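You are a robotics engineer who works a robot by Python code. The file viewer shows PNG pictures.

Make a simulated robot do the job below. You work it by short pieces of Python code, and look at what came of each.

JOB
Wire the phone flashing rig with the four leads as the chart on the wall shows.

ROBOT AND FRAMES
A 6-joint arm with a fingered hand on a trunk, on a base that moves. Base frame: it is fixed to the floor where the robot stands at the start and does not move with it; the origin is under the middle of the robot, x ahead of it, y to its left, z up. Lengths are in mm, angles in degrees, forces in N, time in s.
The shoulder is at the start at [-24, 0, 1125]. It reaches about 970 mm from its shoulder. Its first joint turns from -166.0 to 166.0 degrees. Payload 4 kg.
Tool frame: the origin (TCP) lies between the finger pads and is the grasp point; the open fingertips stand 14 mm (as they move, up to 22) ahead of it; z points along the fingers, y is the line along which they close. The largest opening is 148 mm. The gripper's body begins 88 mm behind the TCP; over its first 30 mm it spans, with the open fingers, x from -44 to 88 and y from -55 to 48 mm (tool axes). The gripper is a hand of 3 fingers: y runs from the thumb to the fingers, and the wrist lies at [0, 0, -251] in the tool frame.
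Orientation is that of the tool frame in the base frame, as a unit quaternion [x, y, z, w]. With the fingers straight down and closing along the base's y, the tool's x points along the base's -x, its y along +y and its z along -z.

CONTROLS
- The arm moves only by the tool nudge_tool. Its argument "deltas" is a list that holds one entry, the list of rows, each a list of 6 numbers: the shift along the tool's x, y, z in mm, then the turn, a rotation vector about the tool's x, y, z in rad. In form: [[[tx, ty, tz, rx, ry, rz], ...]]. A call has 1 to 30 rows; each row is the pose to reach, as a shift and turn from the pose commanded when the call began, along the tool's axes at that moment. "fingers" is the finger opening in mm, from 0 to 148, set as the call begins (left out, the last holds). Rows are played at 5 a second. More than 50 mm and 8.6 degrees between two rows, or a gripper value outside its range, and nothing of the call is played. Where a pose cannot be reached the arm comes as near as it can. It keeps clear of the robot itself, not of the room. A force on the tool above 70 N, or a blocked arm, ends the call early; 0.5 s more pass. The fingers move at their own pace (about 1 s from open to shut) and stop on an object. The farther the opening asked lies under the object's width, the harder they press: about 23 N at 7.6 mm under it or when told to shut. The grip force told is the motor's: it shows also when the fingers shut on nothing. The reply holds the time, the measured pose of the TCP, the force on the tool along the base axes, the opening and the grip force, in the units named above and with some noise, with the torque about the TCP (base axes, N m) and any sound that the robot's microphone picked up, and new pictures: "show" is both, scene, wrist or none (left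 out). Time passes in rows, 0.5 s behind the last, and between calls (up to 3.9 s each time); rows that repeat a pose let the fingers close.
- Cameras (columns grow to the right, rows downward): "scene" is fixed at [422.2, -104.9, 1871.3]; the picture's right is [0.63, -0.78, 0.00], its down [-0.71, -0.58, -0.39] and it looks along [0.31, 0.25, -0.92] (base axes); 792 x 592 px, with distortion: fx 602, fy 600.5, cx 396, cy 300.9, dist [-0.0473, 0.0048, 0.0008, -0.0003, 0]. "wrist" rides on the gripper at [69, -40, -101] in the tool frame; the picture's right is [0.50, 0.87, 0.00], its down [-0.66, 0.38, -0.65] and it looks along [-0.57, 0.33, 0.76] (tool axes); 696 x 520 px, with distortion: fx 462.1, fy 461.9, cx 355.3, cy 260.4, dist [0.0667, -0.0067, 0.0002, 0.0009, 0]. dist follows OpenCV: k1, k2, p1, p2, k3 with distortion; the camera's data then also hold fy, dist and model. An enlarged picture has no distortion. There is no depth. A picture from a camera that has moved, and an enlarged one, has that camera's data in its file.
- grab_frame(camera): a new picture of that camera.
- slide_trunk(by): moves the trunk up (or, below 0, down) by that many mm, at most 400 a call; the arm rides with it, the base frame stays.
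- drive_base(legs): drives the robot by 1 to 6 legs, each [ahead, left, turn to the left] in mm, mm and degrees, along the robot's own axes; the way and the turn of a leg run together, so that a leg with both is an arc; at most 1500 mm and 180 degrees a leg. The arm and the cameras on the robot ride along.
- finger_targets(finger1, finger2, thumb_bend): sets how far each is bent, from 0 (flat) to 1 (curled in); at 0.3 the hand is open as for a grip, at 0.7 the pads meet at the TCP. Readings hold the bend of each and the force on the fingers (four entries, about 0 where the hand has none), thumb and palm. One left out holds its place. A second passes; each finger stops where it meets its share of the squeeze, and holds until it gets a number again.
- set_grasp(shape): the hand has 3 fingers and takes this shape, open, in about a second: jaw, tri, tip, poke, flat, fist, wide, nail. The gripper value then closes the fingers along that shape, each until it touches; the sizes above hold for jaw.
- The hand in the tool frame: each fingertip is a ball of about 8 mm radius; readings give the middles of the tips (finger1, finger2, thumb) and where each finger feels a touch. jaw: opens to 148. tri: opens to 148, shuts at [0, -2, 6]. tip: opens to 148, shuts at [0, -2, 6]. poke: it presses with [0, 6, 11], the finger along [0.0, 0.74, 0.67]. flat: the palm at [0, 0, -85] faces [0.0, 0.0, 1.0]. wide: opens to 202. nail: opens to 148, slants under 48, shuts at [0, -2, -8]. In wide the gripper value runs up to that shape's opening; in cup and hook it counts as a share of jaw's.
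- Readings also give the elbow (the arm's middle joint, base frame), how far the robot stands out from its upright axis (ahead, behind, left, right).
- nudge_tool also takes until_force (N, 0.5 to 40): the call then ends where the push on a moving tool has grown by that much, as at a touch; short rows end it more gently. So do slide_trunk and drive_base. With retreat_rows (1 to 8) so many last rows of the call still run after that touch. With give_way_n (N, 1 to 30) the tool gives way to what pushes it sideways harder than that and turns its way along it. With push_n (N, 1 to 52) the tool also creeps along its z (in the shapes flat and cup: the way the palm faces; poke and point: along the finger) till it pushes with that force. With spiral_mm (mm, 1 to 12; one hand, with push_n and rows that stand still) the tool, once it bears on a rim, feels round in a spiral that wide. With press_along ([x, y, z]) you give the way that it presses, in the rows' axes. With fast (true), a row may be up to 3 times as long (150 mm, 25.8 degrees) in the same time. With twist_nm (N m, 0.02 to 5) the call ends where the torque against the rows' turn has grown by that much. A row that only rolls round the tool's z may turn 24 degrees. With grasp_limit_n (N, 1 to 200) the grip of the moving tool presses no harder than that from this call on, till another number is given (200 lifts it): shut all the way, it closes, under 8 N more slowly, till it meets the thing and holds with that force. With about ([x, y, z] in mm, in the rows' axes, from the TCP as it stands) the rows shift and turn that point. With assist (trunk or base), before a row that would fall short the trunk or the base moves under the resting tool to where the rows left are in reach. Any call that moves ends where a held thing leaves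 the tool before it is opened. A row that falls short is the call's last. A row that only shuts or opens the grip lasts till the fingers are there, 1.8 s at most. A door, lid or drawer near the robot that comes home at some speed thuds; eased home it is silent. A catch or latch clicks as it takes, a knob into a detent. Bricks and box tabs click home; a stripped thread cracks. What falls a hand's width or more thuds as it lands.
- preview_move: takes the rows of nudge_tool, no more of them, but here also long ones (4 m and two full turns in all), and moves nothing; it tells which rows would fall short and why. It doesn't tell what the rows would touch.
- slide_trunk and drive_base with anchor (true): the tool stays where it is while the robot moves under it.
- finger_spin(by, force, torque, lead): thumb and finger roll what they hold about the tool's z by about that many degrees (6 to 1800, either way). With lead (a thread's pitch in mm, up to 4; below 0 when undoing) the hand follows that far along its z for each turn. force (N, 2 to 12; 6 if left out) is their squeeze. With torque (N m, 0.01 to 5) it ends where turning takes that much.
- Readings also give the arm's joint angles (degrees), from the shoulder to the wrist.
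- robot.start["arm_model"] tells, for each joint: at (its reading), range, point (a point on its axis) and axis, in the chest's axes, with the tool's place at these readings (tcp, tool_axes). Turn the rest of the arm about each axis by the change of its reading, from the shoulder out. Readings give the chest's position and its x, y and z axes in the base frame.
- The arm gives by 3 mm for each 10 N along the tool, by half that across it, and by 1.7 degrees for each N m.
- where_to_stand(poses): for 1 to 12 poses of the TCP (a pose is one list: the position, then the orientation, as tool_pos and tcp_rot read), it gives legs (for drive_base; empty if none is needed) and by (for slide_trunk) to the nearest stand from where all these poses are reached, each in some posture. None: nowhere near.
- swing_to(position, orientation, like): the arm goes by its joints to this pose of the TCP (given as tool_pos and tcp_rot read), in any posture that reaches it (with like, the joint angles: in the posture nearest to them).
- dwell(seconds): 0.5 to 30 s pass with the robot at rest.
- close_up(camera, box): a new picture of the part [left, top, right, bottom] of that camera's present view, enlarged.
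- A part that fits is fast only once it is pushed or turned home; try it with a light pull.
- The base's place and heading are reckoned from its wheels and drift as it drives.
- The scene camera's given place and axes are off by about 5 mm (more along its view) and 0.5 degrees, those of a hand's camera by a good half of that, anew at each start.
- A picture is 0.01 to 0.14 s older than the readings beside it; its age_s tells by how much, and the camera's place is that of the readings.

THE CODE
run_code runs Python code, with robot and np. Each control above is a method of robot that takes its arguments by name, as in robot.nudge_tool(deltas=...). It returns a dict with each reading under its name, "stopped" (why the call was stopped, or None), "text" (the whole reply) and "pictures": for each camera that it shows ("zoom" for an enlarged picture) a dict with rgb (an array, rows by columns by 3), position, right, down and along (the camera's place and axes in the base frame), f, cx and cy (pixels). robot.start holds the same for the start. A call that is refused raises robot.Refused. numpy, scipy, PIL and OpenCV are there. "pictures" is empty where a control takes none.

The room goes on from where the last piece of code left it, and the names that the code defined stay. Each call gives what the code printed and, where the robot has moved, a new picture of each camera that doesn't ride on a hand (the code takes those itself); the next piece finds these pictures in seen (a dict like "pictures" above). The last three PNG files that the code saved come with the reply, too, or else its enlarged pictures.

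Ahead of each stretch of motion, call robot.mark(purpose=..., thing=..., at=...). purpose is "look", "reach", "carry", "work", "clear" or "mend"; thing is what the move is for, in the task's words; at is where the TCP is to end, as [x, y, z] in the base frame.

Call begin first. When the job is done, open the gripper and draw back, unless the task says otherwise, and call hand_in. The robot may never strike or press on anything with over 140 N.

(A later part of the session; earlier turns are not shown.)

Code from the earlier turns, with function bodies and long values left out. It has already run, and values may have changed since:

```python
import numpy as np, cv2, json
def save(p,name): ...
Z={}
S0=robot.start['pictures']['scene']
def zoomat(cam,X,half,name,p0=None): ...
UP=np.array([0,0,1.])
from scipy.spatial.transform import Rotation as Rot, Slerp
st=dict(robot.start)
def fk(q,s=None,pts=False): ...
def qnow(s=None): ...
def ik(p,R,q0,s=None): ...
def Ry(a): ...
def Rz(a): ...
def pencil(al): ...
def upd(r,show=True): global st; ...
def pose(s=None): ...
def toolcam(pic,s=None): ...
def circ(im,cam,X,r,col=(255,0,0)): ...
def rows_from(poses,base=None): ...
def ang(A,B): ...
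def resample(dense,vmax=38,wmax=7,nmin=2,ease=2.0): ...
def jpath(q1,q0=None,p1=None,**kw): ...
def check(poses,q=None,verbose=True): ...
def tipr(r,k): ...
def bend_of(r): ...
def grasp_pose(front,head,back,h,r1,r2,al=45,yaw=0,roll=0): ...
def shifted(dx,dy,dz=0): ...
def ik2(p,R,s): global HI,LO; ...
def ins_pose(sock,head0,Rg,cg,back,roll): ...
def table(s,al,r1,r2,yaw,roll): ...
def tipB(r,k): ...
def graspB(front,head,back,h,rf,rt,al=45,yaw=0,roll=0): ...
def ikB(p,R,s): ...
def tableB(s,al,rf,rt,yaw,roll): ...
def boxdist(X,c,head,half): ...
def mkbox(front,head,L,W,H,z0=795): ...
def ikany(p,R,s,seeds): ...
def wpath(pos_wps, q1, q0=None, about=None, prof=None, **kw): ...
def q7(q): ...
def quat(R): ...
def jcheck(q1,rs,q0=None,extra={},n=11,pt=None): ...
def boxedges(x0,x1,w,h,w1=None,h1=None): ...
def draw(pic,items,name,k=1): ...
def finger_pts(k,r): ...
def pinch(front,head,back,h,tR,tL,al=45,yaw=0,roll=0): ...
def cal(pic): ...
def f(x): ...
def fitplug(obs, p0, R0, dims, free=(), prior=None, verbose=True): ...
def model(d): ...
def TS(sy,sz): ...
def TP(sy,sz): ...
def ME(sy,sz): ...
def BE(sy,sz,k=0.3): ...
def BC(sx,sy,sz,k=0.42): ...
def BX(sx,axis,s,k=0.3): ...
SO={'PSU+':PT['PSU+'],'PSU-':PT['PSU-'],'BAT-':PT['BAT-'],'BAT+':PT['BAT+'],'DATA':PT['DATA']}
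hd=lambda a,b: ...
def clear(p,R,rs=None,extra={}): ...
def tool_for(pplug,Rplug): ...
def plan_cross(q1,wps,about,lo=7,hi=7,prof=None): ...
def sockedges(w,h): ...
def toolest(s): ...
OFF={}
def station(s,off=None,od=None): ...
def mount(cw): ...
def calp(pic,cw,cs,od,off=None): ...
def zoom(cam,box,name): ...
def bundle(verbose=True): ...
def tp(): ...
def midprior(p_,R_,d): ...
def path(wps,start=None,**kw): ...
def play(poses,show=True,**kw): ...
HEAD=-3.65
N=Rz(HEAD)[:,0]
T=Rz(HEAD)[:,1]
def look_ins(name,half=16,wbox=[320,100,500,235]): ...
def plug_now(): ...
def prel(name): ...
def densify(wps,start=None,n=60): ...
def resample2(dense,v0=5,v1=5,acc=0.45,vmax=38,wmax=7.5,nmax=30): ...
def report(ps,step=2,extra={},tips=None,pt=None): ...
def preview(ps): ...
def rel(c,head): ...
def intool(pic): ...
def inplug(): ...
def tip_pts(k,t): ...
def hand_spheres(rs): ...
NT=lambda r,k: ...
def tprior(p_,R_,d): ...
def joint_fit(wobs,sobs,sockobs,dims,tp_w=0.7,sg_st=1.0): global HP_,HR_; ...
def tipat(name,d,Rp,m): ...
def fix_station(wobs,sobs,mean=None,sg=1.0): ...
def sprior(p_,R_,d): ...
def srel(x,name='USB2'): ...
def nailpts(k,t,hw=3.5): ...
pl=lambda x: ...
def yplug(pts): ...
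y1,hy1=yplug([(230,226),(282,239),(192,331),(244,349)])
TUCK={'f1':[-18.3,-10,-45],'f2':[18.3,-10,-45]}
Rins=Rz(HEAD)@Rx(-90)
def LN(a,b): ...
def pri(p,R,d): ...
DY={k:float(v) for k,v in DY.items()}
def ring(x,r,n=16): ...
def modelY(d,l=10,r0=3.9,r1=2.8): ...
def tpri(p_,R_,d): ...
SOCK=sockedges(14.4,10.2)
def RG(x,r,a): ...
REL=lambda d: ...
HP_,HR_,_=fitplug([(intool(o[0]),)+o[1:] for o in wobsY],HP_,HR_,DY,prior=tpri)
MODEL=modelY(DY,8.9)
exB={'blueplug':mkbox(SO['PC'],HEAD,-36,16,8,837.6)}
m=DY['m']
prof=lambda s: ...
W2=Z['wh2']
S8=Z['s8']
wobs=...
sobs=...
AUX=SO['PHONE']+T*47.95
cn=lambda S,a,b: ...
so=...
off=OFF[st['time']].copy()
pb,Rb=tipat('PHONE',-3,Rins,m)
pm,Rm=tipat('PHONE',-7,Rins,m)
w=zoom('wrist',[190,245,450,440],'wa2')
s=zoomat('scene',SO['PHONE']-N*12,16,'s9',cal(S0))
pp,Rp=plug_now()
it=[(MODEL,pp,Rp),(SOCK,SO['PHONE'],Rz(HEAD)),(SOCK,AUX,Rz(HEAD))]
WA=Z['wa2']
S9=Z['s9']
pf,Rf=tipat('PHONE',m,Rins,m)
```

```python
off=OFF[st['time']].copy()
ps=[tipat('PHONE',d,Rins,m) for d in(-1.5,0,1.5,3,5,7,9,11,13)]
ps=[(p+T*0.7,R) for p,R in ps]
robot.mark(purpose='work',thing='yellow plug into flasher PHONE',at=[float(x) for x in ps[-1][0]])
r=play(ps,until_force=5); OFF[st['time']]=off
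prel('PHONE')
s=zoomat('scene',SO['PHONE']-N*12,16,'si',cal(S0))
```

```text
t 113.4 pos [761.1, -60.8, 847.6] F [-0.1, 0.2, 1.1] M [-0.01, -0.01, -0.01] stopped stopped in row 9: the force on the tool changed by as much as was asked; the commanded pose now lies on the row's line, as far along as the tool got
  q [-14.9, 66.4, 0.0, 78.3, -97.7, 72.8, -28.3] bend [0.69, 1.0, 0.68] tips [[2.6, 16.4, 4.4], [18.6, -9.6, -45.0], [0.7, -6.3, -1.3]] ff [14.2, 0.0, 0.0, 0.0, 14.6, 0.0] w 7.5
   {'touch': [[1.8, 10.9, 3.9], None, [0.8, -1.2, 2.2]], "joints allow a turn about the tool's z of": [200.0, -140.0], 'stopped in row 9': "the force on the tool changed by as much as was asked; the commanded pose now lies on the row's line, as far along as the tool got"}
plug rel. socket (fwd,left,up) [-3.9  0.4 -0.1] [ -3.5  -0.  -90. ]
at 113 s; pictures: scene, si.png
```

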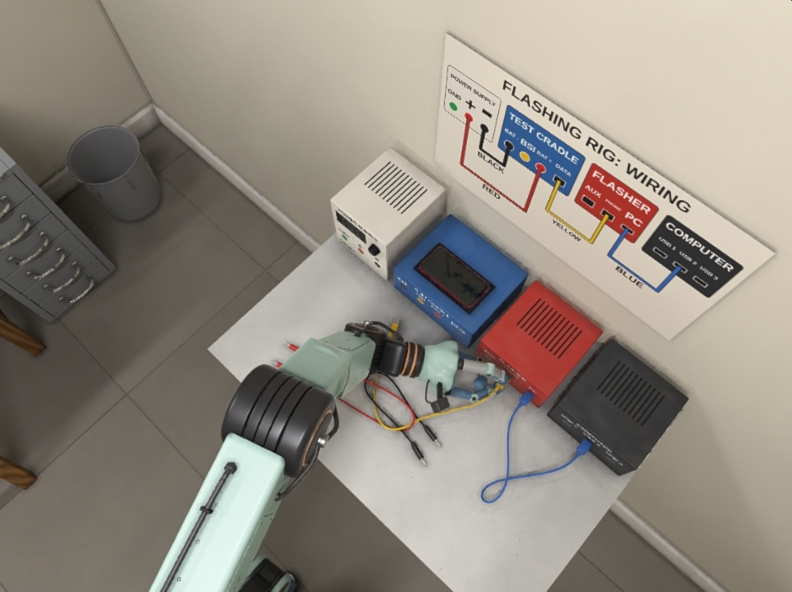

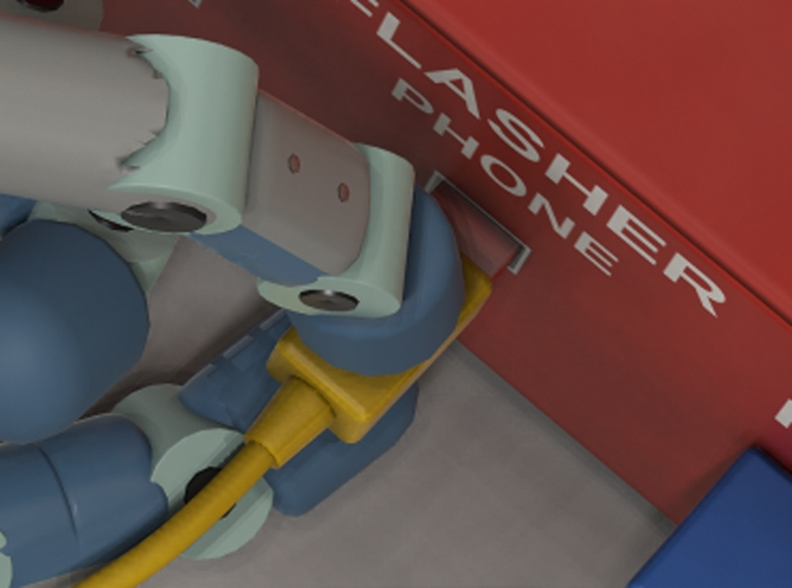

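```python
p0,R0=tp()
ps=[(p0+N*d,R0) for d in(1.5,3,4.5,6,7.5,9,10.5,12)]
r=play(ps,until_force=15); OFF[st['time']]=off
prel('PHONE')
s=zoomat('scene',SO['PHONE']-N*12,16,'si',cal(S0))
```

```text
t 115.3 pos [768.3, -61.6, 848.6] F [-13.2, 1.3, -0.8] M [0.07, 0.04, -0.03] stopped None
  q [-14.6, 67.2, 0.0, 75.9, -97.2, 72.4, -30.2] bend [0.68, 1.0, 0.68] tips [[2.4, 16.7, 5.0], [18.6, -9.6, -45.0], [-0.1, -4.0, -1.3]] ff [14.7, 0.0, 0.0, 0.0, 14.1, 0.0] w 7.8
   {'touch': [[2.5, 11.7, 4.3], None, [1.8, 0.6, 3.5]], "joints allow a turn about the tool's z of": [200.0, -140.0], 'heard': 'snap'}
plug rel. socket (fwd,left,up) [ 3.2 -0.1  0.4] [ -3.6   0.2 -90. ]
at 115 s; pictures: scene, si.png
```

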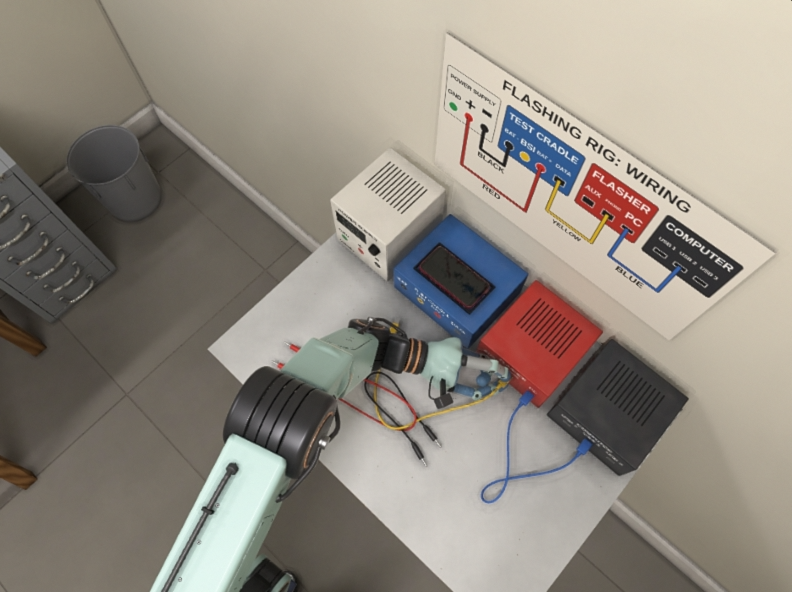

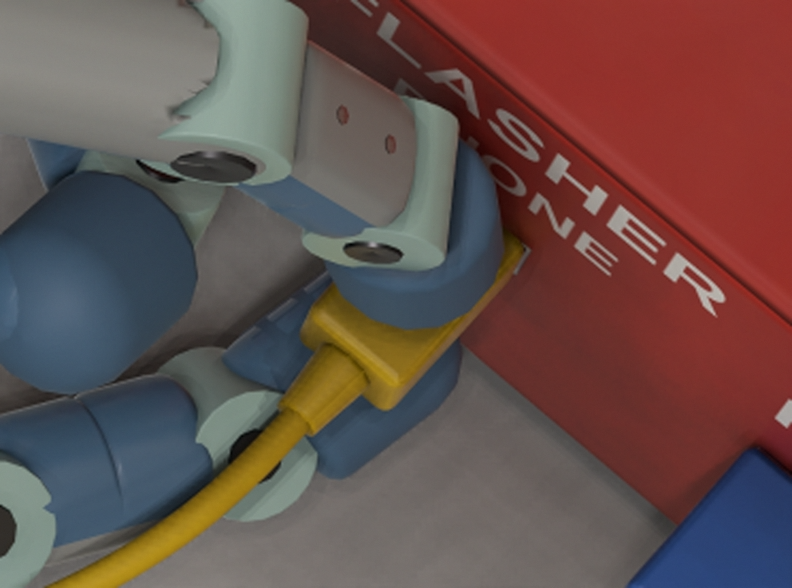

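```python
p0,R0=tp()
robot.mark(purpose='work',thing='light pull on the yellow plug in PHONE',at=[float(x) for x in p0-N*4])
r=play([(p0-N*d,R0) for d in(3,6,7.5,8.3,8.3)]); OFF[st['time']]=off
prel('PHONE')
s=zoomat('scene',SO['PHONE']-N*12,16,'si',cal(S0))
s=zoomat('scene',np.array([680,30,820]),75,'z1',cal(S0))
wf=robot.grab_frame(camera='wrist')['pictures']['wrist']; save(wf,'w.png')
```

```text
t 116.5 pos [766.7, -60.7, 848.4] F [3.7, 0.4, -0.5] M [-0.04, -0.05, 0.03] stopped None
  q [-14.7, 66.8, 0.0, 77.1, -97.7, 72.5, -29.1] bend [0.69, 1.0, 0.68] tips [[3.4, 16.1, 5.8], [18.6, -9.6, -45.0], [-0.1, -4.0, -1.3]] ff [14.5, 0.0, 0.0, 0.0, 13.9, 0.0] w 7.6
   {'touch': [[1.3, 9.9, 4.7], None, [2.5, -1.4, 2.6]], "joints allow a turn about the tool's z of": [200.0, -140.0]}
plug rel. socket (fwd,left,up) [1.5 0.6 0.5] [ -3.3   0.  -90. ]
at 117 s; pictures: scene, si.png, z1.png, w.png
```

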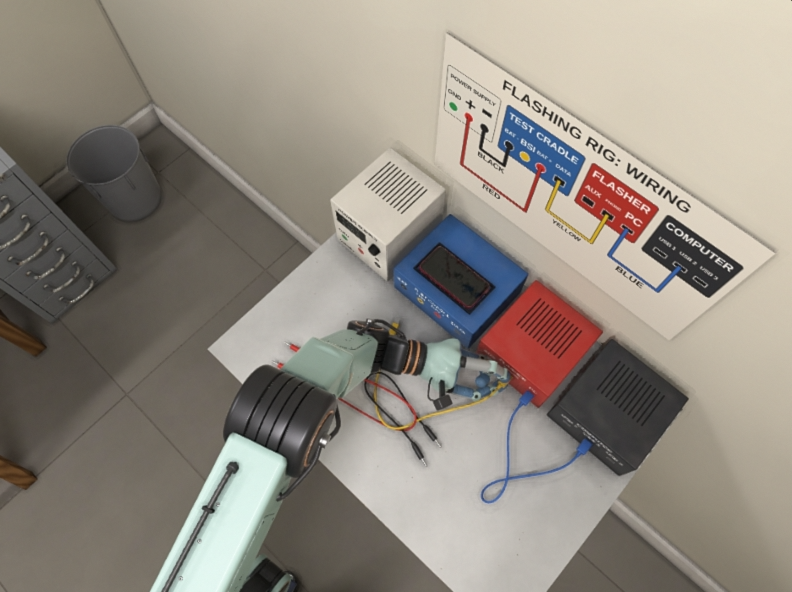

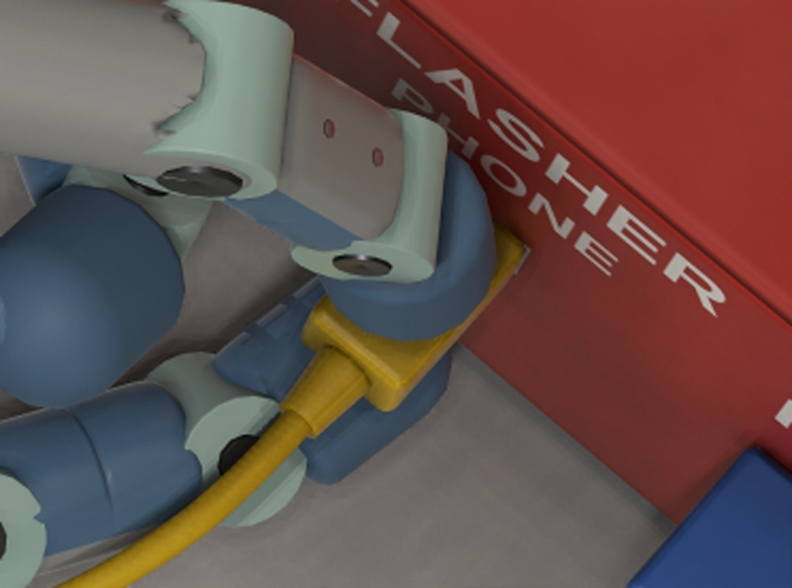

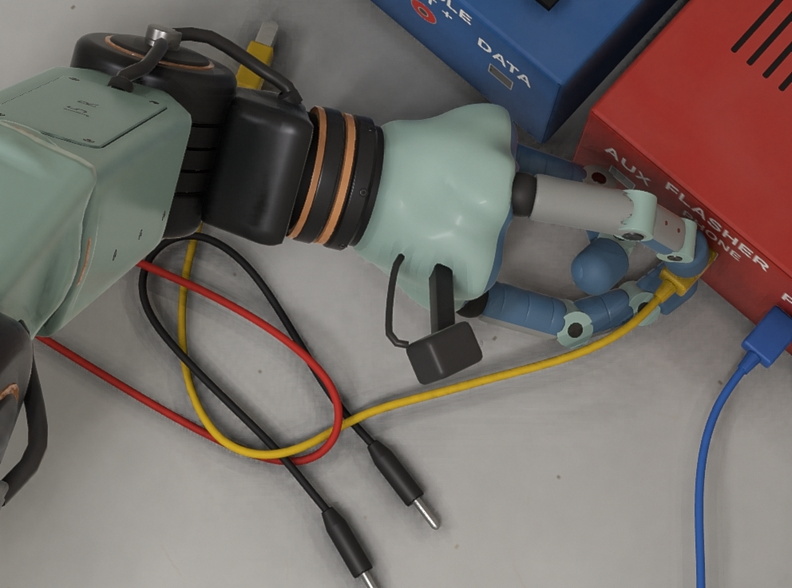

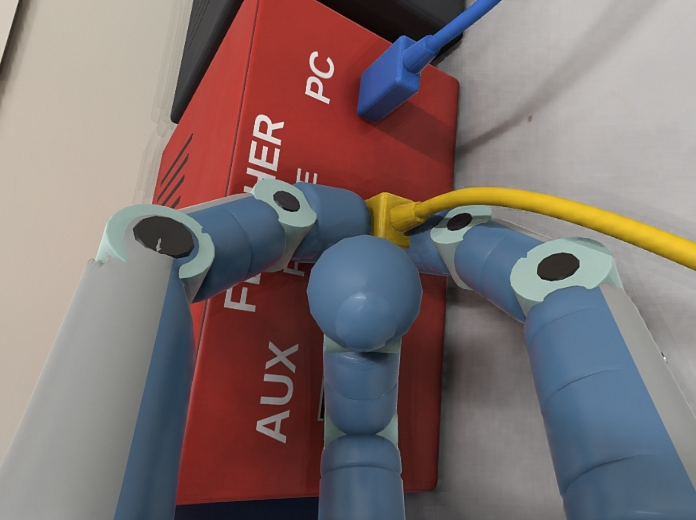

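```python
s=zoomat('scene',np.array(y1),16,'sy1',cal(S0))
y1b=np.array([737.5,158.3,806.9])
draw(cal(s),[(MODEL,y1b,Rz(hy1))],'o.png')
```

```text
at 117 s; pictures: sy1.png, o.png
```

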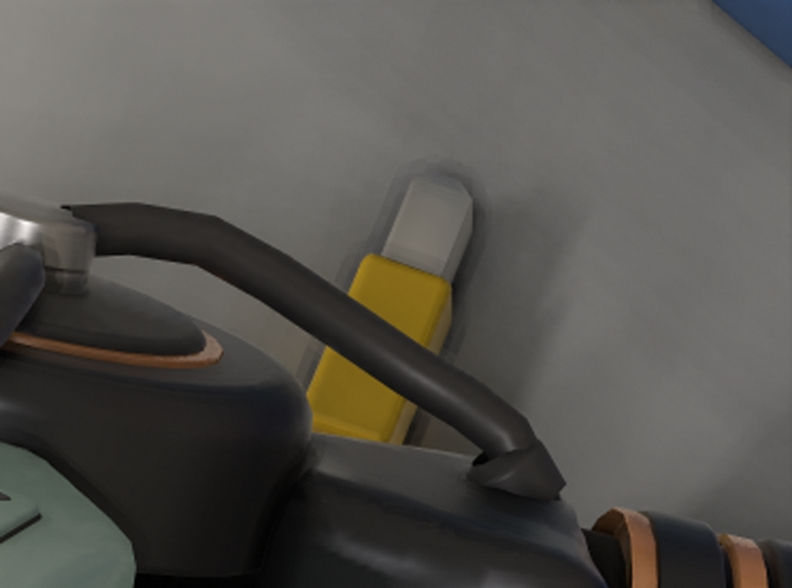

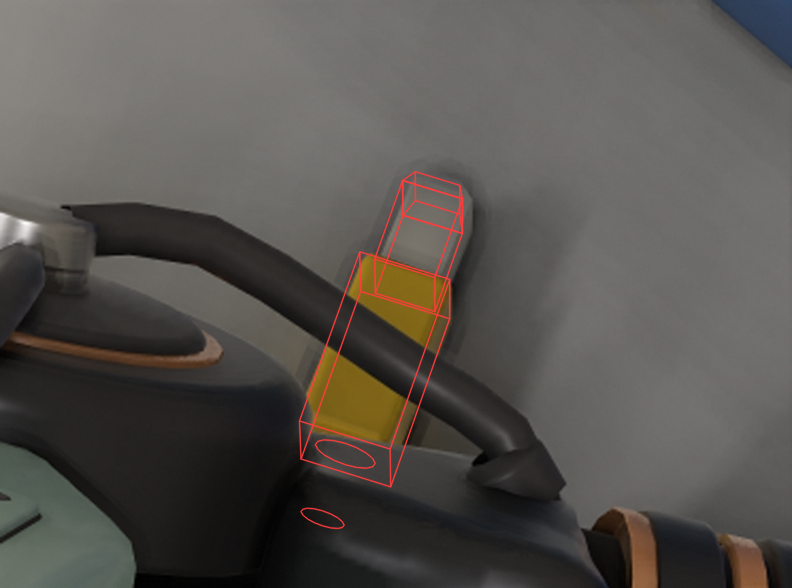

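```python
p0,R0=tp()
plug=mkbox(SO['PHONE'],HEAD,-23.6,13.7,11.8,841.6-5.9); relf=mkbox(SO['PHONE']-N*23.6,HEAD,-9,6.5,6.5,841.6-3.25)
ex={'plug':plug,'relief':relf}
print((Rz(-HEAD)@R0).round(2))
def fpts(p,R,k,t): return [(Rz(-HEAD)@(p+R@x-SO['PHONE'])).round(1).tolist() for x in tip_pts(k,t)[1:]]
print('now',fpts(p0,R0,'f1',st['fingertips'][0]),fpts(p0,R0,'th',st['fingertips'][2]),[(Rz(-HEAD)@(p0+R0@x-SO['PHONE'])).round(1).tolist() for x in nailpts('th',st['fingertips'][2])])
for b in(0.66,0.63,0.60,0.57):
    t=tipB(82-185*(b-.3),'f1'); print(b,fpts(p0,R0,'f1',t),clear(p0,R0,[t,TUCK['f2'],[0,-16,-1]],ex))
for rr in(12,16,23.5):
    t=[0,-rr,-1]; print(rr,fpts(p0,R0,'th',t),[(Rz(-HEAD)@(p0+R0@x-SO['PHONE'])).round(1).tolist() for x in nailpts('th',t)])
```

```text
[[-0.8 -0.1  0.5]
 [-0.6  0.2 -0.8]
 [-0.  -1.  -0.2]]
now [[-68.7, 22.7, -11.4], [-38.9, 5.7, -14.1], [-14.8, 0.7, -10.3]] [[-29.0, 27.3, 60.2], [-16.5, 8.9, 34.0], [-13.3, 4.4, 11.0]] [[-12.2, -3.4, 4.9], [-6.4, 0.4, 5.0]]
0.66 [[-73.0, 19.5, -7.2], [-45.2, -0.2, -7.4], [-22.0, -6.6, -2.2]] {'table': [(22.9, 'f1prox1.0'), (23.6, 'body-95'), (23.9, 'f1mid0.0'), (25.1, 'f1dist0.0')], 'cradle': (18.0, 'f2prox0.4'), 'flasher': (2.6, 'thdist1.0'), 'plug': (-9.0, 'f1dist1.0'), 'relief': (-7.5, 'f1dist0.6')}
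0.63 [[-76.1, 18.9, -8.6], [-49.3, -1.8, -9.8], [-26.3, -8.7, -5.0]] {'table': [(21.4, 'f1prox1.0'), (21.6, 'f1mid1.0'), (22.7, 'f1dist0.0'), (23.6, 'body-95')], 'cradle': (18.0, 'f2prox0.4'), 'flasher': (2.6, 'thdist1.0'), 'plug': (-5.4, 'f1dist1.0'), 'relief': (-3.9, 'f1dist0.8')}
0.6 [[-79.1, 18.4, -10.1], [-53.4, -3.5, -12.2], [-30.6, -10.8, -7.7]] {'table': [(19.2, 'f1mid1.0'), (20.0, 'f1prox1.0'), (20.3, 'f1dist0.0'), (23.6, 'body-95')], 'cradle': (18.0, 'f2prox0.4'), 'flasher': (2.6, 'thdist1.0'), 'plug': (-0.4, 'f1dist1.0'), 'relief': (-0.2, 'f1dist0.8')}
0.57 [[-82.2, 17.8, -11.5], [-57.5, -5.1, -14.6], [-35.0, -12.9, -10.5]] {'table': [(16.9, 'f1mid1.0'), (18.0, 'f1dist0.0'), (18.6, 'f1prox1.0'), (23.6, 'body-95')], 'cradle': (18.0, 'f2prox0.4'), 'flasher': (2.6, 'thdist1.0'), 'plug': (5.0, 'f1dist1.0'), 'relief': (3.6, 'f1dist1.0')}
12 [[-29.4, 27.7, 64.9], [-16.1, 8.0, 41.0], [-12.2, 2.5, 18.7]] [[-11.0, -5.6, 13.1], [-5.1, -1.8, 13.1]]
16 [[-29.6, 28.0, 67.4], [-15.9, 7.7, 44.6], [-11.7, 1.7, 22.6]] [[-10.4, -6.5, 17.2], [-4.6, -2.7, 17.2]]
23.5 [[-29.9, 28.4, 71.9], [-15.5, 7.0, 51.2], [-10.8, 0.2, 29.9]] [[-9.3, -8.2, 24.8], [-3.5, -4.4, 24.9]]
at 117 s; pictures: none, as the robot has not moved
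```

```python
y1b=np.array([737.8,157.9,806.9]); hy1b=18.5
tL=np.array([11.4,7.2,6.2]); tR=np.array([0.1,-23.5,-0.8])
pk,Rk,ck=pinch(y1b,hy1b,16.5,809.0,tR,tL,al=41,roll=0)
hov=pk+UP*22
qh,e=ik(hov,Rk,np.array([-1,49,97,-74,-27,-17.])); print(qh.round(0),e,'cam at pick',(pk+Rk@np.array([69,-40,-101])).round(0))
p0,R0=tp(); pf=fk(qnow())[0]; print('fk err',pf-p0)
wps=[pf-UP*6.5+T*6-N*3,pf-UP*6+T*26-N*6,pf+UP*18+T*62-N*18,np.array([728,70,885]),hov+np.array([-2,-14,22])]
prof=lambda s: float(np.interp(s,[0,.2,.32,.85,.97,1],[0,0,.1,.95,1,1]))
dense,Q=wpath(wps,qh,prof=prof)
ps=resample2(dense,v0=5,v1=6,acc=0.45,vmax=36,wmax=7.5)
rel_t=[tipB(28.4,'f1'),TUCK['f2'],tR]
ex={'plug':plug,'relief':relf,'Y1':mkbox(y1b,hy1b,-24,12,14,800)}
print(len(ps)); report(ps,1,extra=ex,tips=rel_t)
```

```text
[ -7.  45. 103. -55. -23. -27.] 2.5642440863141308e-05 cam at pick [619.  87. 838.]
fk err [0.5 1.5 0.2]
20
0 [764. -57. 844.] [-15.  67.  77. -98.  73. -29.] 0 (14.0, 'f1mid1.0') {'cradle': (17.6, 'f2prox0.6'), 'flasher': (3.0, 'thdist1.0'), 'plug': (3.8, 'f1dist1.0'), 'relief': (2.0, 'f1dist1.0')}
1 [763. -48. 842.] [-16.  67.  78. -98.  73. -29.] 0 (12.8, 'f1mid1.0') {'cradle': (16.4, 'f2prox0.8'), 'flasher': (4.9, 'thdist1.0'), 'plug': (6.2, 'f1dist1.0'), 'relief': (3.1, 'f1dist1.0')}
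2 [762. -33. 843.] [-17.  67.  78. -98.  73. -29.] 0 (13.5, 'f1mid1.0') {'cradle': (12.9, 'f2prox1.0'), 'flasher': (6.8, 'thdist1.0'), 'plug': (9.6, 'f1dist1.0'), 'relief': (8.5, 'f1dist1.0')}
3 [759. -19. 850.] [-18.  64.  81. -96.  70. -29.] 0 (21.7, 'f1mid1.0') {'cradle': (16.7, 'f2prox1.0'), 'flasher': (10.2, 'thdist1.0'), 'plug': (21.0, 'f1dist1.0'), 'relief': (20.3, 'f1dist1.0')}
4 [754.  -3. 863.] [-19.  58.  86. -94.  64. -29.] 0 (35.0, 'f1mid1.0') {'cradle': (23.4, 'f2prox1.0'), 'flasher': (15.1, 'thdist1.0')}
5 [751.   7. 868.] [-18.  54.  89. -91.  57. -29.] 0 (40.4, 'f1mid1.0') {'flasher': (18.4, 'thdist1.0')}
6 [747.  18. 873.] [-18.  50.  91. -88.  50. -29.] 0 (45.0, 'f1mid1.0') {'flasher': (22.8, 'thdist1.0')}
7 [742.  29. 877.] [-17.  47.  94. -85.  44. -29.] 0 (48.5, 'f1dist1.0') {}
8 [737.  40. 880.] [-16.  44.  96. -82.  37. -28.] 0 (51.6, 'f1dist1.0') {}
9 [733.  51. 883.] [-15.  41.  98. -79.  30. -28.] 0 (54.1, 'f1dist1.0') {}
10 [729.  63. 885.] [-14.  39.  99. -76.  23. -28.] 0 (55.7, 'f1dist1.0') {}
11 [727.  75. 885.] [-12.  38. 101. -73.  17. -28.] 0 (56.1, 'f1dist1.0') {}
12 [726.  88. 883.] [-11.  37. 102. -70.  10. -28.] 0 (55.0, 'f1dist1.0') {}
13 [725. 102. 880.] [-10.  37. 103. -67.   3. -28.] 0 (52.6, 'f1dist1.0') {}
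14 [723. 116. 875.] [ -8.  38. 104. -63.  -5. -28.] 0 (49.4, 'f1dist1.0') {}
15 [723. 129. 870.] [ -7.  39. 105. -60. -12. -27.] 0 (45.5, 'f1dist1.0') {}
16 [722. 138. 866.] [ -6.  40. 105. -58. -18. -27.] 0 (42.3, 'f1dist1.0') {}
17 [722. 150. 856.] [ -6.  42. 105. -56. -21. -27.] 0 (33.5, 'f1dist1.0') {'Y1': (23.1, 'f1dist1.0')}
18 [723. 156. 846.] [ -6.  44. 104. -55. -23. -27.] 0 (24.4, 'f1dist1.0') {'Y1': (18.6, 'f1dist1.0')}
19 [724. 159. 839.] [ -7.  45. 103. -55. -23. -27.] 0 (17.7, 'f1dist1.0') {'Y1': (11.4, 'thdist1.0')}
at 117 s; pictures: none, as the robot has not moved
```

```python
robot.mark(purpose='clear',thing='yellow plug in flasher PHONE',at=[float(x) for x in ps[2][0]])
r=upd(robot.finger_targets(finger1=0.59,thumb_bend=0.57)); OFF[st['time']]=off
preview(ps)
robot.mark(purpose='reach',thing='yellow lead, second plug',at=[float(x) for x in hov])
r=play(ps)
if not r['stopped']:
    r=upd(robot.finger_targets(finger1=0.675))
    w=zoom('wrist',[270,50,430,170],'wy'); draw(cal(w),[(MODEL,y1b,Rz(hy1b))],'o.png')
    s=zoomat('scene',SO['PHONE']-N*12,16,'si',cal(S0))
```

```text
t 117.8 pos [763.9, -60.9, 848.5] F [-0.9, 0.6, 0.4] M [-0.02, -0.01, -0.02] stopped None
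  q [-14.7, 66.7, 0.0, 77.4, -97.7, 72.6, -28.9] bend [0.58, 1.0, 0.57] tips [[26.1, 14.9, 5.9], [18.6, -9.6, -45.0], [-1.0, -26.7, -0.8]] ff [0.0, 0.1, 0.0, 0.0, 0.0, 0.1] w 33.7
   {'mean force': [0.97, 0.24, -1.16]}
20 every row is in reach
t 122.3 pos [725.5, 160.8, 839.6] F [0.1, 0.1, 0.0] M [0.0, -0.03, -0.01] stopped None
  q [-6.8, 45.1, 0.0, 103.1, -53.5, -23.1, -28.4] bend [0.59, 1.0, 0.57] tips [[24.8, 14.3, 5.7], [18.6, -9.6, -45.0], [0.2, -24.5, -0.4]] ff [0.0, 0.1, 0.0, 0.0, 0.0, 0.0] w 31.6
   {"joints allow a turn about the tool's z of": [200.0, -140.0]}
t 123.2 pos [725.8, 160.7, 839.6] F [0.1, -0.7, -0.5] M [-0.03, -0.01, 0.01] stopped None
  q [-6.8, 45.1, 0.0, 103.0, -53.6, -23.1, -28.4] bend [0.67, 1.0, 0.57] tips [[11.2, 7.2, 6.1], [18.6, -9.6, -45.0], [0.2, -24.5, -0.4]] ff [0.0, 0.0, 0.0, 0.1, 0.0, 0.1] w 19.6
   {'mean force': [-0.12, 0.09, 0.3]}
at 123 s; pictures: scene, wy.png, o.png, si.png
```

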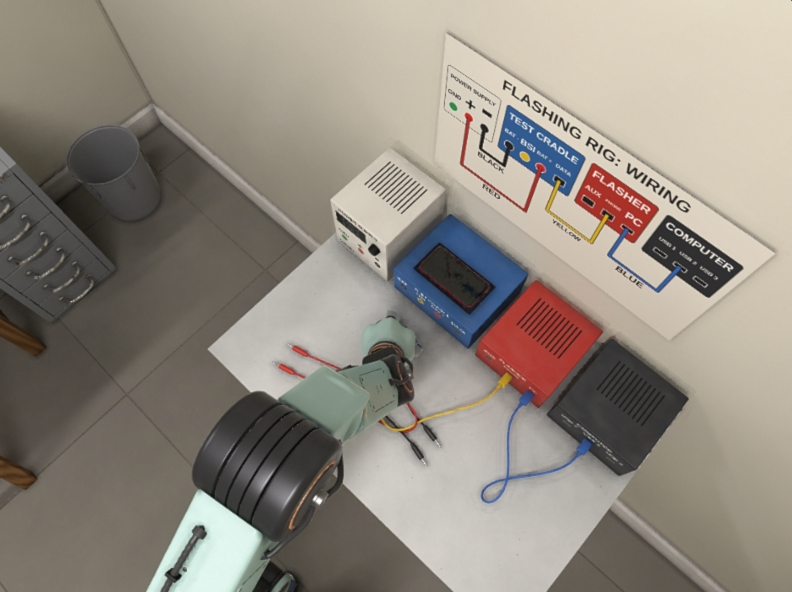

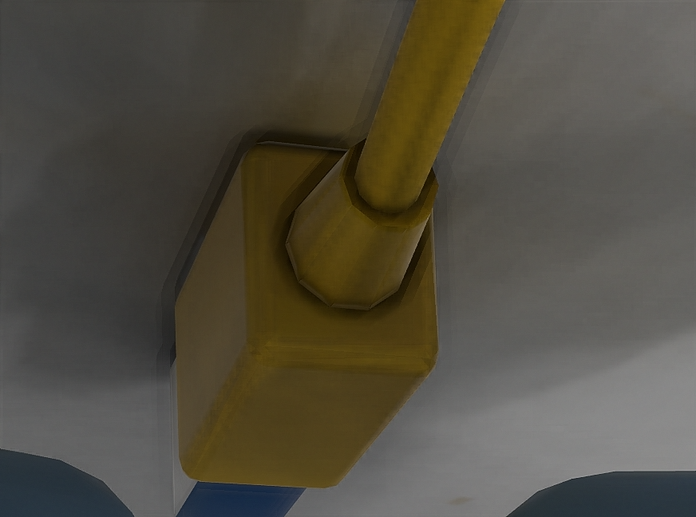

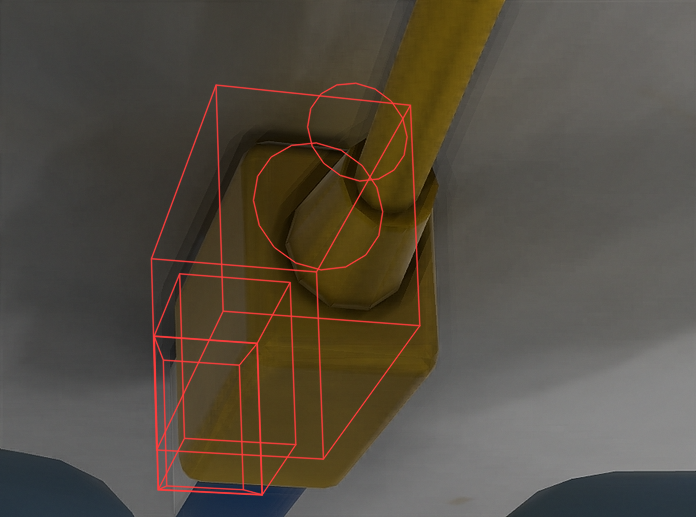

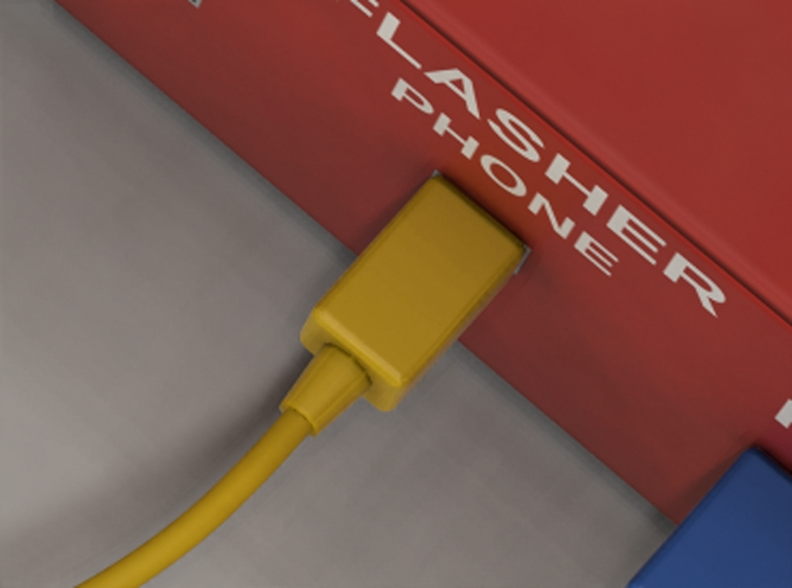

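```python
cw=cal(Z['wy'])
obs=[(cw,'ln',BE(-1,-1),(240,165),.15),(cw,'ln',BE(-1,-1),(180,293),.15),
(cw,'ln',BX(1,'z',-1),(175.5,320),.15),(cw,'ln',BX(1,'z',-1),(180,455),.15),
(cw,'ln',BX(1,'y',1),(205,482.5),.15),(cw,'ln',BX(1,'y',1),(322,488),.15),
(cw,'ln',BE(1,1),(345,477),.15),(cw,'ln',BE(1,1),(428,376),.15),
(cw,'ln',BX(-1,'z',1),(438,345),.15),(cw,'ln',BX(-1,'z',1),(433,220),.15),
(cw,'ln',BX(-1,'y',-1),(265,142),.15),(cw,'ln',BX(-1,'y',-1),(345,150),.15),
(cw,'ln',ME(1,1),(305,488),.15),(cw,'ln',ME(1,1),(286,516),.15),(cw,'ln',ME(-1,1),(197,482),.15),(cw,'ln',ME(-1,1),(176,516),.15),(cw,'pt',REL,(392,182),.3)]
def pri(p,R,d):
    e=Rot.from_matrix(R).as_euler('ZYX',degrees=True)
    return [(p[2]-807)/2,e[1]/1,e[2]/1]
pY,RY,_=fitplug(obs,y1b,Rz(hy1b),DY,prior=pri)
draw(cw,[(MODEL,pY,RY)],'o.png')
hy=Rot.from_matrix(RY).as_euler('ZYX',degrees=True)[0]
print(rel(pY,hy))
```

```text
res [ 0.1  0.4  0.3  0.   0.5 -0.3 -0.2 -0.5 -0.1 -0.4  0.2 -0.2  0.3 -0.9
  0.4  0.2 -0.1 -0.2  0.8 -0.7  0.1] 
sd [0.7 0.4 0.3 0.5 0.5 0.4] 
p [739.7 160.3 808.6] yaw,pitch,roll [16.9 -0.7  0.1] {}
[[-17.7, 15.7, 22.6], [-57.8, -8.6, 49.9], [-16.9, -18.4, 21.9]]
at 123 s; pictures: o.png
```

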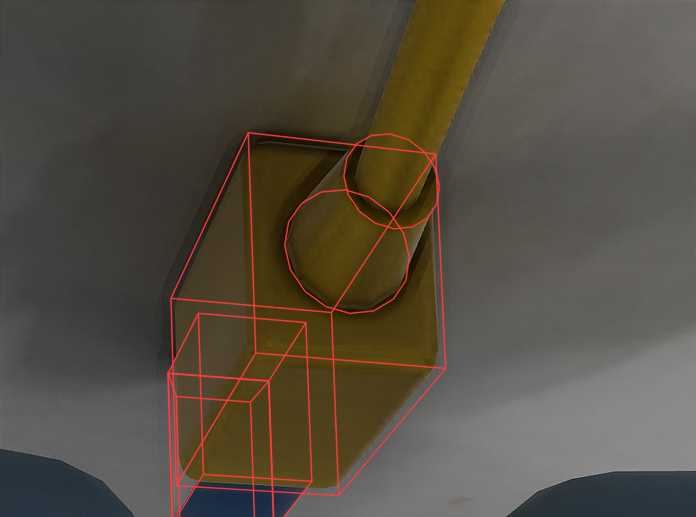

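```python
tL=np.array(st['fingertips'][0]); tR=np.array(st['fingertips'][2])
pk,Rk,ck=pinch(pY,hy,17,pY[2]+0.7,tR,tL,al=41,roll=0); pk=pk+Rz(hy)@np.array([0,-0.7,0])
robot.mark(purpose='reach',thing='yellow lead, second plug',at=[float(x) for x in pk])
r=play([(pk+UP*h,Rk) for h in(15,9,5,2.5,1,0)],until_force=2.5)
rr=rel(pY,hy); print(rr)
w=zoom('wrist',[250,120,470,285],'wi'); draw(cal(w),[(MODEL,pY,RY)],'o.png')
if abs(rr[0][2])<2.5 and abs(rr[2][2])<2.5:
    r=upd(robot.finger_targets(finger1=0.73,thumb_bend=0.66))
    w=zoom('wrist',[330,170,450,260],'wh'); draw(intool(w),[(MODEL,HP_,HR_)],'o2.png')
```

```text
t 125.0 pos [726.8, 160.2, 816.9] F [-0.3, 0.9, 1.3] M [-0.02, 0.02, 0.04] stopped None
  q [-7.4, 47.7, 0.0, 102.1, -47.6, -23.1, -33.6] bend [0.67, 1.0, 0.57] tips [[10.2, 7.6, 5.8], [18.6, -9.6, -45.0], [0.2, -24.5, -0.4]] ff [1.3, 0.1, 0.0, 0.0, 0.0, 0.1] w 19.2
   {'touch': [[12.3, 2.0, 16.0], None, None], "joints allow a turn about the tool's z of": [210.0, -140.0]}
[[-15.7, 15.3, 1.0], [-56.8, -8.0, 27.8], [-16.2, -18.9, -0.2]]
t 126.1 pos [726.9, 160.1, 816.5] F [0.0, 0.3, -0.2] M [0.01, -0.02, -0.01] stopped None
  q [-7.4, 47.8, 0.0, 102.1, -47.6, -23.1, -33.7] bend [0.66, 1.0, 0.68] tips [[7.7, 14.7, 6.4], [18.6, -9.6, -45.0], [0.3, -5.8, 1.2]] ff [10.4, 0.1, 0.0, 0.0, 10.7, 0.0] w 8.4
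   {'mean force': [-0.12, 0.2, 0.42], 'touch': [[6.1, 10.1, 4.9], None, [3.6, -2.0, 4.6]]}
at 126 s; pictures: scene, o.png, wh.png, o2.png
```

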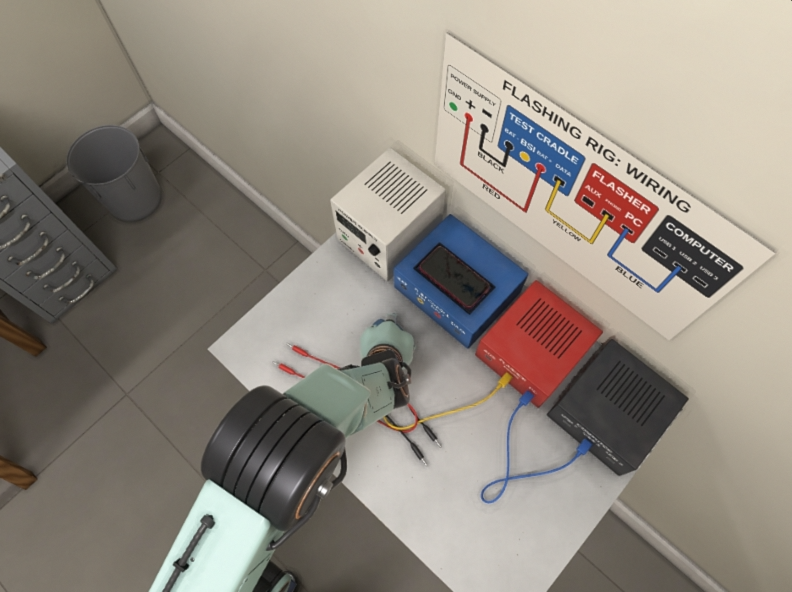

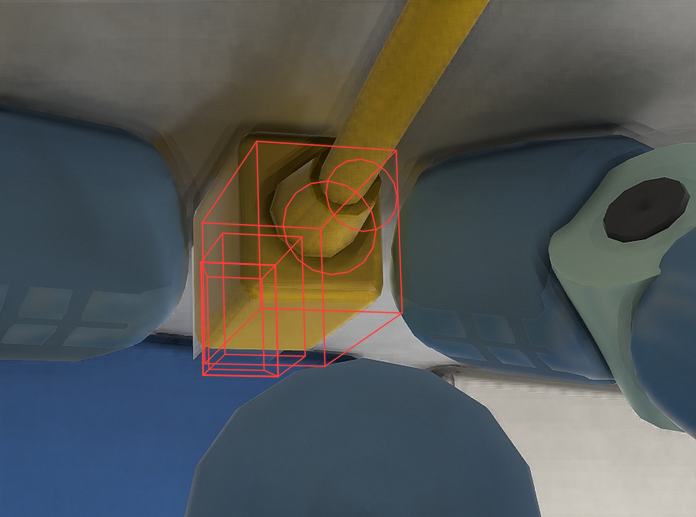

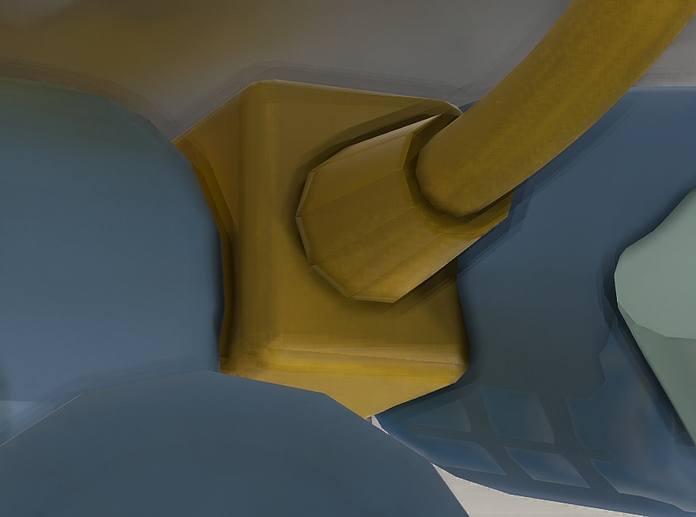

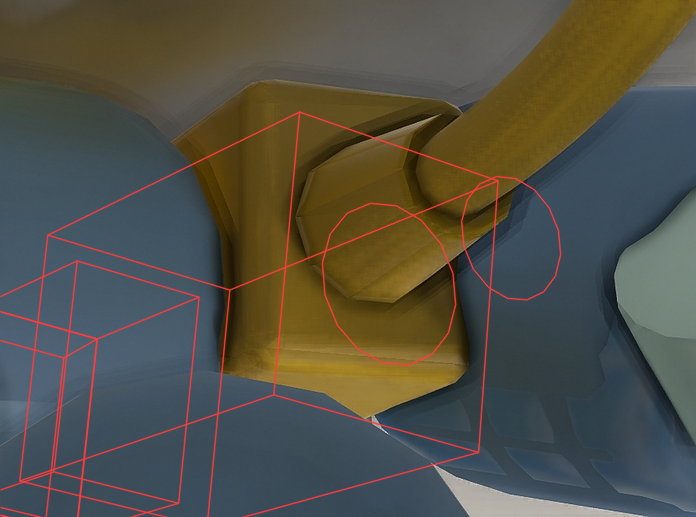

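```python
WH=Z['wh']
wobsY=[(WH,'ln',BE(-1,-1),(243,88),.15),(WH,'ln',BE(-1,-1),(177,139),.15),
(WH,'ln',BX(-1,'y',-1,.2),(280,81),.15),(WH,'ln',BX(-1,'y',-1,.2),(440,99),.15),
(WH,'ln',BX(-1,'z',-1),(258,110),.3),(WH,'ln',BX(-1,'z',-1),(258,345),.3),
(WH,'ln',BX(-1,'y',1),(290,356),.3),(WH,'ln',BX(-1,'y',1),(450,368),.3),
(WH,'ln',BE(1,1),(455,382),.2),(WH,'ln',BE(1,1),(375,414),.2),(WH,'ln',BX(-1,'z',1),(469,355),.2),
(WH,'pt',REL,(457,170),.25),(WH,'pt',lambda d:(-d['L'],0,0),(366,222),.3)]
HP_,HR_,_=fitplug([(intool(o[0]),)+o[1:] for o in wobsY],HP_,HR_,DY,prior=tpri)
inplug(); pp,Rp=plug_now(); print(pp,Rot.from_matrix(Rp).as_euler('ZYX',degrees=True))
draw(intool(WH),[(MODEL,HP_,HR_)],'o2.png')
pi,Ri=tool_for(SO['DATA'],Rins)
q2,e2=ik(pi,Ri,np.array([-24,60,83,-98,71,-30.])); print(q2.round(0),e2,(Rz(-HEAD)@Ri).round(2))
print(clear(pi,Ri,None))
for k,i in(('f1',0),('f2',1),('th',2)):
    P=tip_pts(k,st['fingertips'][i]); print(k,[(Rz(-HEAD)@(pi+Ri@x-SO['DATA'])).round(1).tolist() for x in P])
print('cam',(pi+Ri@np.array([69,-40,-101])).round(0),'wrist',(pi+Ri@np.array([0,0,-251])).round(0))
```

```text
res [ 0.6  0.7  0.4 -0.5 -0.8 -0.2 -0.2 -0.5  0.2 -0.7  0.9  0.3  0.2  0.1
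  0.5 -1.4] 
sd [0.5 0.4 0.7 1.1 1.1 1.3] 
p [-8.3  5.2 14.8] yaw,pitch,roll [177.3 -35.5 162.7] {}
tips [[-17.5, 10.4, 0.9], [-57.1, -22.6, 27.2], [-15.3, -11.8, 2.4]] touch [[-17.2, 5.3, 1.5], [-15.8, -6.7, -0.8]] tool z [0.58, 0.24, -0.78]
[740.3 170.  811.7] [10.5 -2.5  2.1]
[-25.  71.  67. -90.  76. -24.] 9.874116218632976e-06 [[-0.8  0.   0.6]
 [-0.5  0.3 -0.8]
 [-0.2 -0.9 -0.2]]
{'table': [(12.5, 'f1prox1.0'), (13.5, 'f1mid0.0'), (15.1, 'f1dist0.0'), (24.4, 'body-95')], 'cradle': (5.8, 'f2prox1.0')}
f1 [[-93.1, 64.0, 4.0], [-69.5, 25.5, -17.5], [-40.4, 7.4, -17.5], [-17.5, 0.9, -10.4]]
f2 [[-40.9, 98.6, 17.9], [-17.9, 56.8, 7.1], [-37.0, 31.2, 14.3], [-57.1, 27.2, 22.6]]
th [[-69.1, 63.4, 63.4], [-40.6, 21.9, 58.9], [-23.3, 5.7, 34.2], [-15.3, 2.4, 11.8]]
cam [657.  96. 896.] wrist [638. 265. 909.]
at 126 s; pictures: o2.png
```

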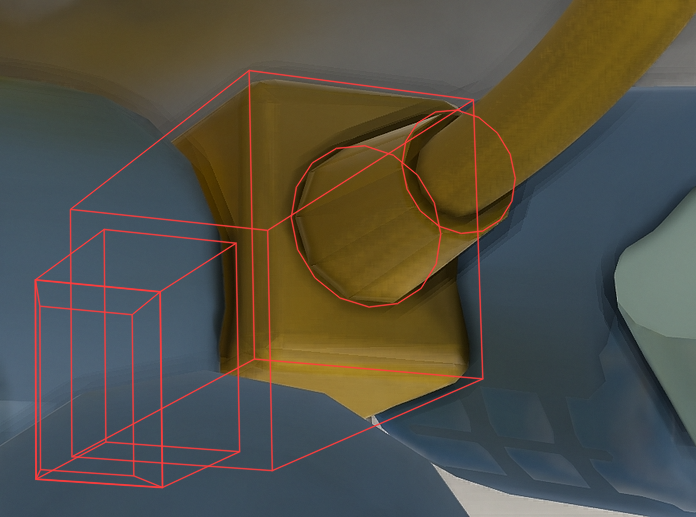

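```python
r=upd(robot.finger_targets(finger1=0.74))
w=zoom('wrist',[330,170,450,260],'wh'); draw(intool(w),[(MODEL,HP_,HR_)],'o2.png')
```

```text
t 127.4 pos [726.9, 160.0, 816.5] F [0.2, 0.7, -0.2] M [0.0, 0.01, -0.01] stopped None
  q [-7.4, 47.8, 0.0, 102.1, -47.6, -23.1, -33.7] bend [0.69, 1.0, 0.66] tips [[6.0, 9.8, 6.0], [18.6, -9.6, -45.0], [0.0, -10.7, 0.7]] ff [14.5, 0.1, 0.0, 0.0, 14.6, 0.0] w 7.3
   {'mean force': [0.15, 0.02, 0.41], 'touch': [[5.4, 4.6, 4.5], None, [2.4, -7.4, 4.7]]}
at 128 s; pictures: scene, wh.png, o2.png
```

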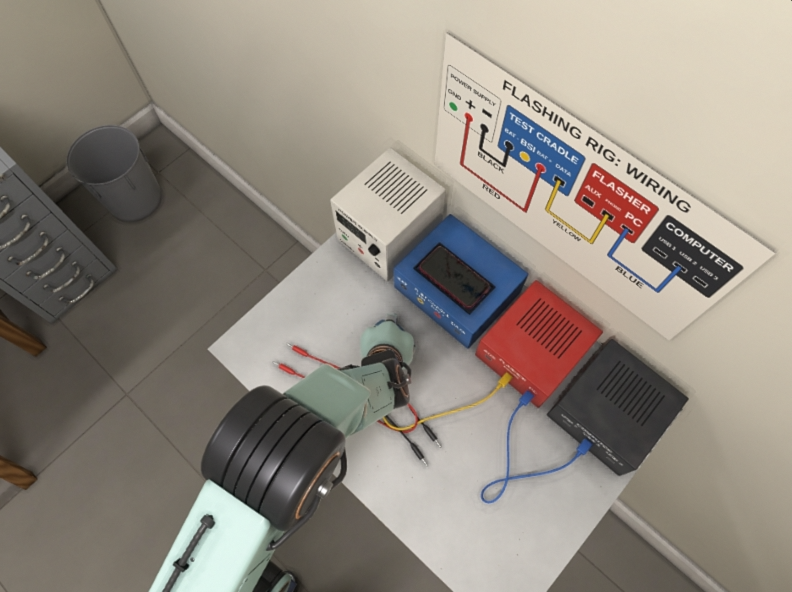

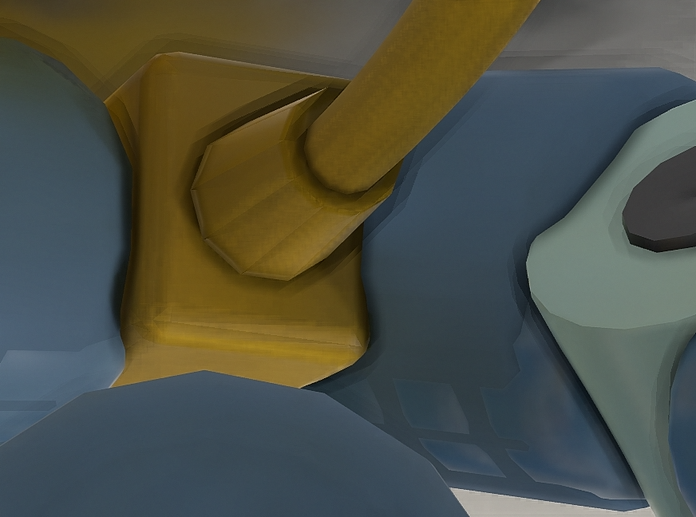

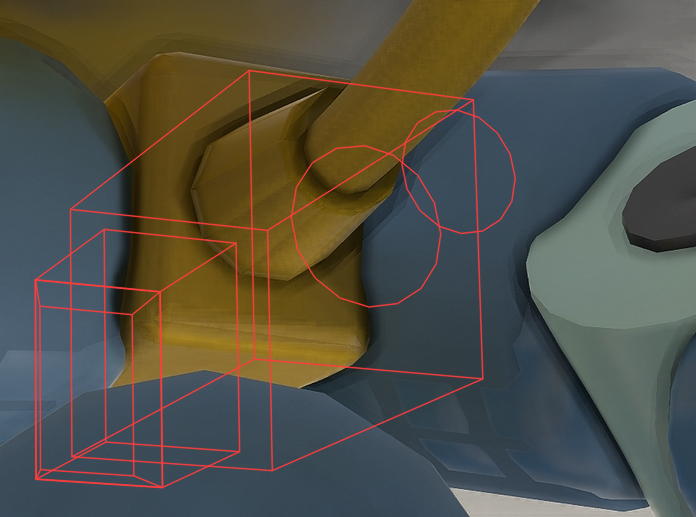

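```python
WH=Z['wh']
wobsY=[(WH,'ln',BE(-1,-1),(146,64),.15),(WH,'ln',BE(-1,-1),(107,100),.15),
(WH,'ln',BX(-1,'y',-1,.2),(185,53),.15),(WH,'ln',BX(-1,'y',-1,.2),(345,78),.15),
(WH,'ln',BX(-1,'z',-1),(159,85),.3),(WH,'ln',BX(-1,'z',-1),(153,320),.3),
(WH,'ln',BX(-1,'y',1),(190,334),.3),(WH,'ln',BX(-1,'y',1),(345,354),.3),
(WH,'ln',BE(1,1),(352,367),.2),(WH,'ln',BE(1,1),(305,387),.2),(WH,'ln',BX(-1,'z',1),(369,335),.2),
(WH,'pt',REL,(347,147),.25),(WH,'pt',lambda d:(-d['L'],0,0),(262,198),.3)]
HP_,HR_,_=fitplug([(intool(o[0]),)+o[1:] for o in wobsY],HP_,HR_,DY,prior=tpri)
inplug(); pp,Rp=plug_now(); print(pp,Rot.from_matrix(Rp).as_euler('ZYX',degrees=True))
draw(intool(WH),[(MODEL,HP_,HR_)],'o2.png')
pi,Ri=tool_for(SO['DATA'],Rins)
q2,e2=ik(pi,Ri,np.array([-24,60,83,-98,71,-30.])); print(q2.round(0),e2,clear(pi,Ri,None))
pa,Ra=tipat('DATA',-9,Rins,m); qa,e=ik(pa,Ra,q2)
tgt=pa+Ra@HP_
wps=[pp+np.array([-1,-2,22]),pp+np.array([-4,-30,48]),np.array([738,95,864]),tgt-N*18+UP*10+T*8]
prof=lambda s: float(np.interp(s,[0,.12,.25,.8,.93,1],[0,0,.1,.93,1,1]))
dense,Q=wpath(wps,qa,about=HP_,prof=prof)
ps=resample2(dense,v0=5,v1=5,acc=0.4,vmax=30,wmax=7)
print(len(ps)); report(ps,2,pt=HP_); preview(ps)
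```

```text
res [ 1.   1.2  0.1 -0.6 -0.5 -0.9  0.1 -0.  -0.2 -1.   0.8  0.5  0.   0.9
  0.8 -2.4] 
sd [0.6 0.4 0.7 1.1 1.2 1.2] 
p [-8.9  0.8 14.3] yaw,pitch,roll [175.8 -36.3 166.3] {}
tips [[-16.3, 10.2, 0.7], [-57.7, -15.4, 28.3], [-15.8, -11.7, 2.5]] touch [[-17.0, 4.8, 0.8], [-15.2, -7.3, -1.0]] tool z [0.59, 0.19, -0.78]
[741.2 165.6 810.8] [11.9 -2.1  4.8]
[-25.  73.  65. -92.  79. -23.] 1.129064497774741e-05 {'table': [(7.7, 'f1prox1.0'), (8.7, 'f1mid0.0'), (13.6, 'f1dist0.0'), (14.0, 'body-95')], 'cradle': (6.3, 'f2prox1.0')}
20
0 [740. 166. 817.] [ -7.  47. 103. -48. -23. -34.] 0 (8.9, 'f1dist1.0') {}
2 [740. 163. 834.] [ -8.  44. 103. -49. -20. -33.] 0 (25.8, 'f1dist1.0') {}
4 [738. 150. 851.] [-11.  41. 102. -55.  -6. -31.] 0 (42.3, 'f1dist1.0') {}
6 [737. 135. 859.] [-14.  40. 100. -62.   9. -29.] 0 (49.4, 'f1dist1.0') {}
8 [737. 120. 862.] [-18.  41.  97. -68.  24. -27.] 0 (51.2, 'f1dist1.0') {}
10 [738. 104. 864.] [-22.  45.  94. -74.  38. -25.] 0 (51.4, 'f1dist1.0') {}
12 [738.  89. 863.] [-25.  50.  90. -80.  52. -23.] 0 (47.6, 'f1mid1.0') {}
14 [742.  76. 858.] [-27.  57.  85. -86.  65. -21.] 0 (37.5, 'f1mid1.0') {}
16 [748.  63. 851.] [-27.  65.  79. -91.  76. -20.] 0 (22.9, 'f1prox1.0') {}
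18 [759.  57. 844.] [-26.  70.  73. -92.  80. -19.] 0 (11.0, 'f1prox1.0') {}
19 [764.  56. 842.] [-26.  71.  71. -92.  80. -19.] 0 (7.7, 'f1prox1.0') {}
20 every row is in reach
at 130 s; pictures: scene, o2.png
```

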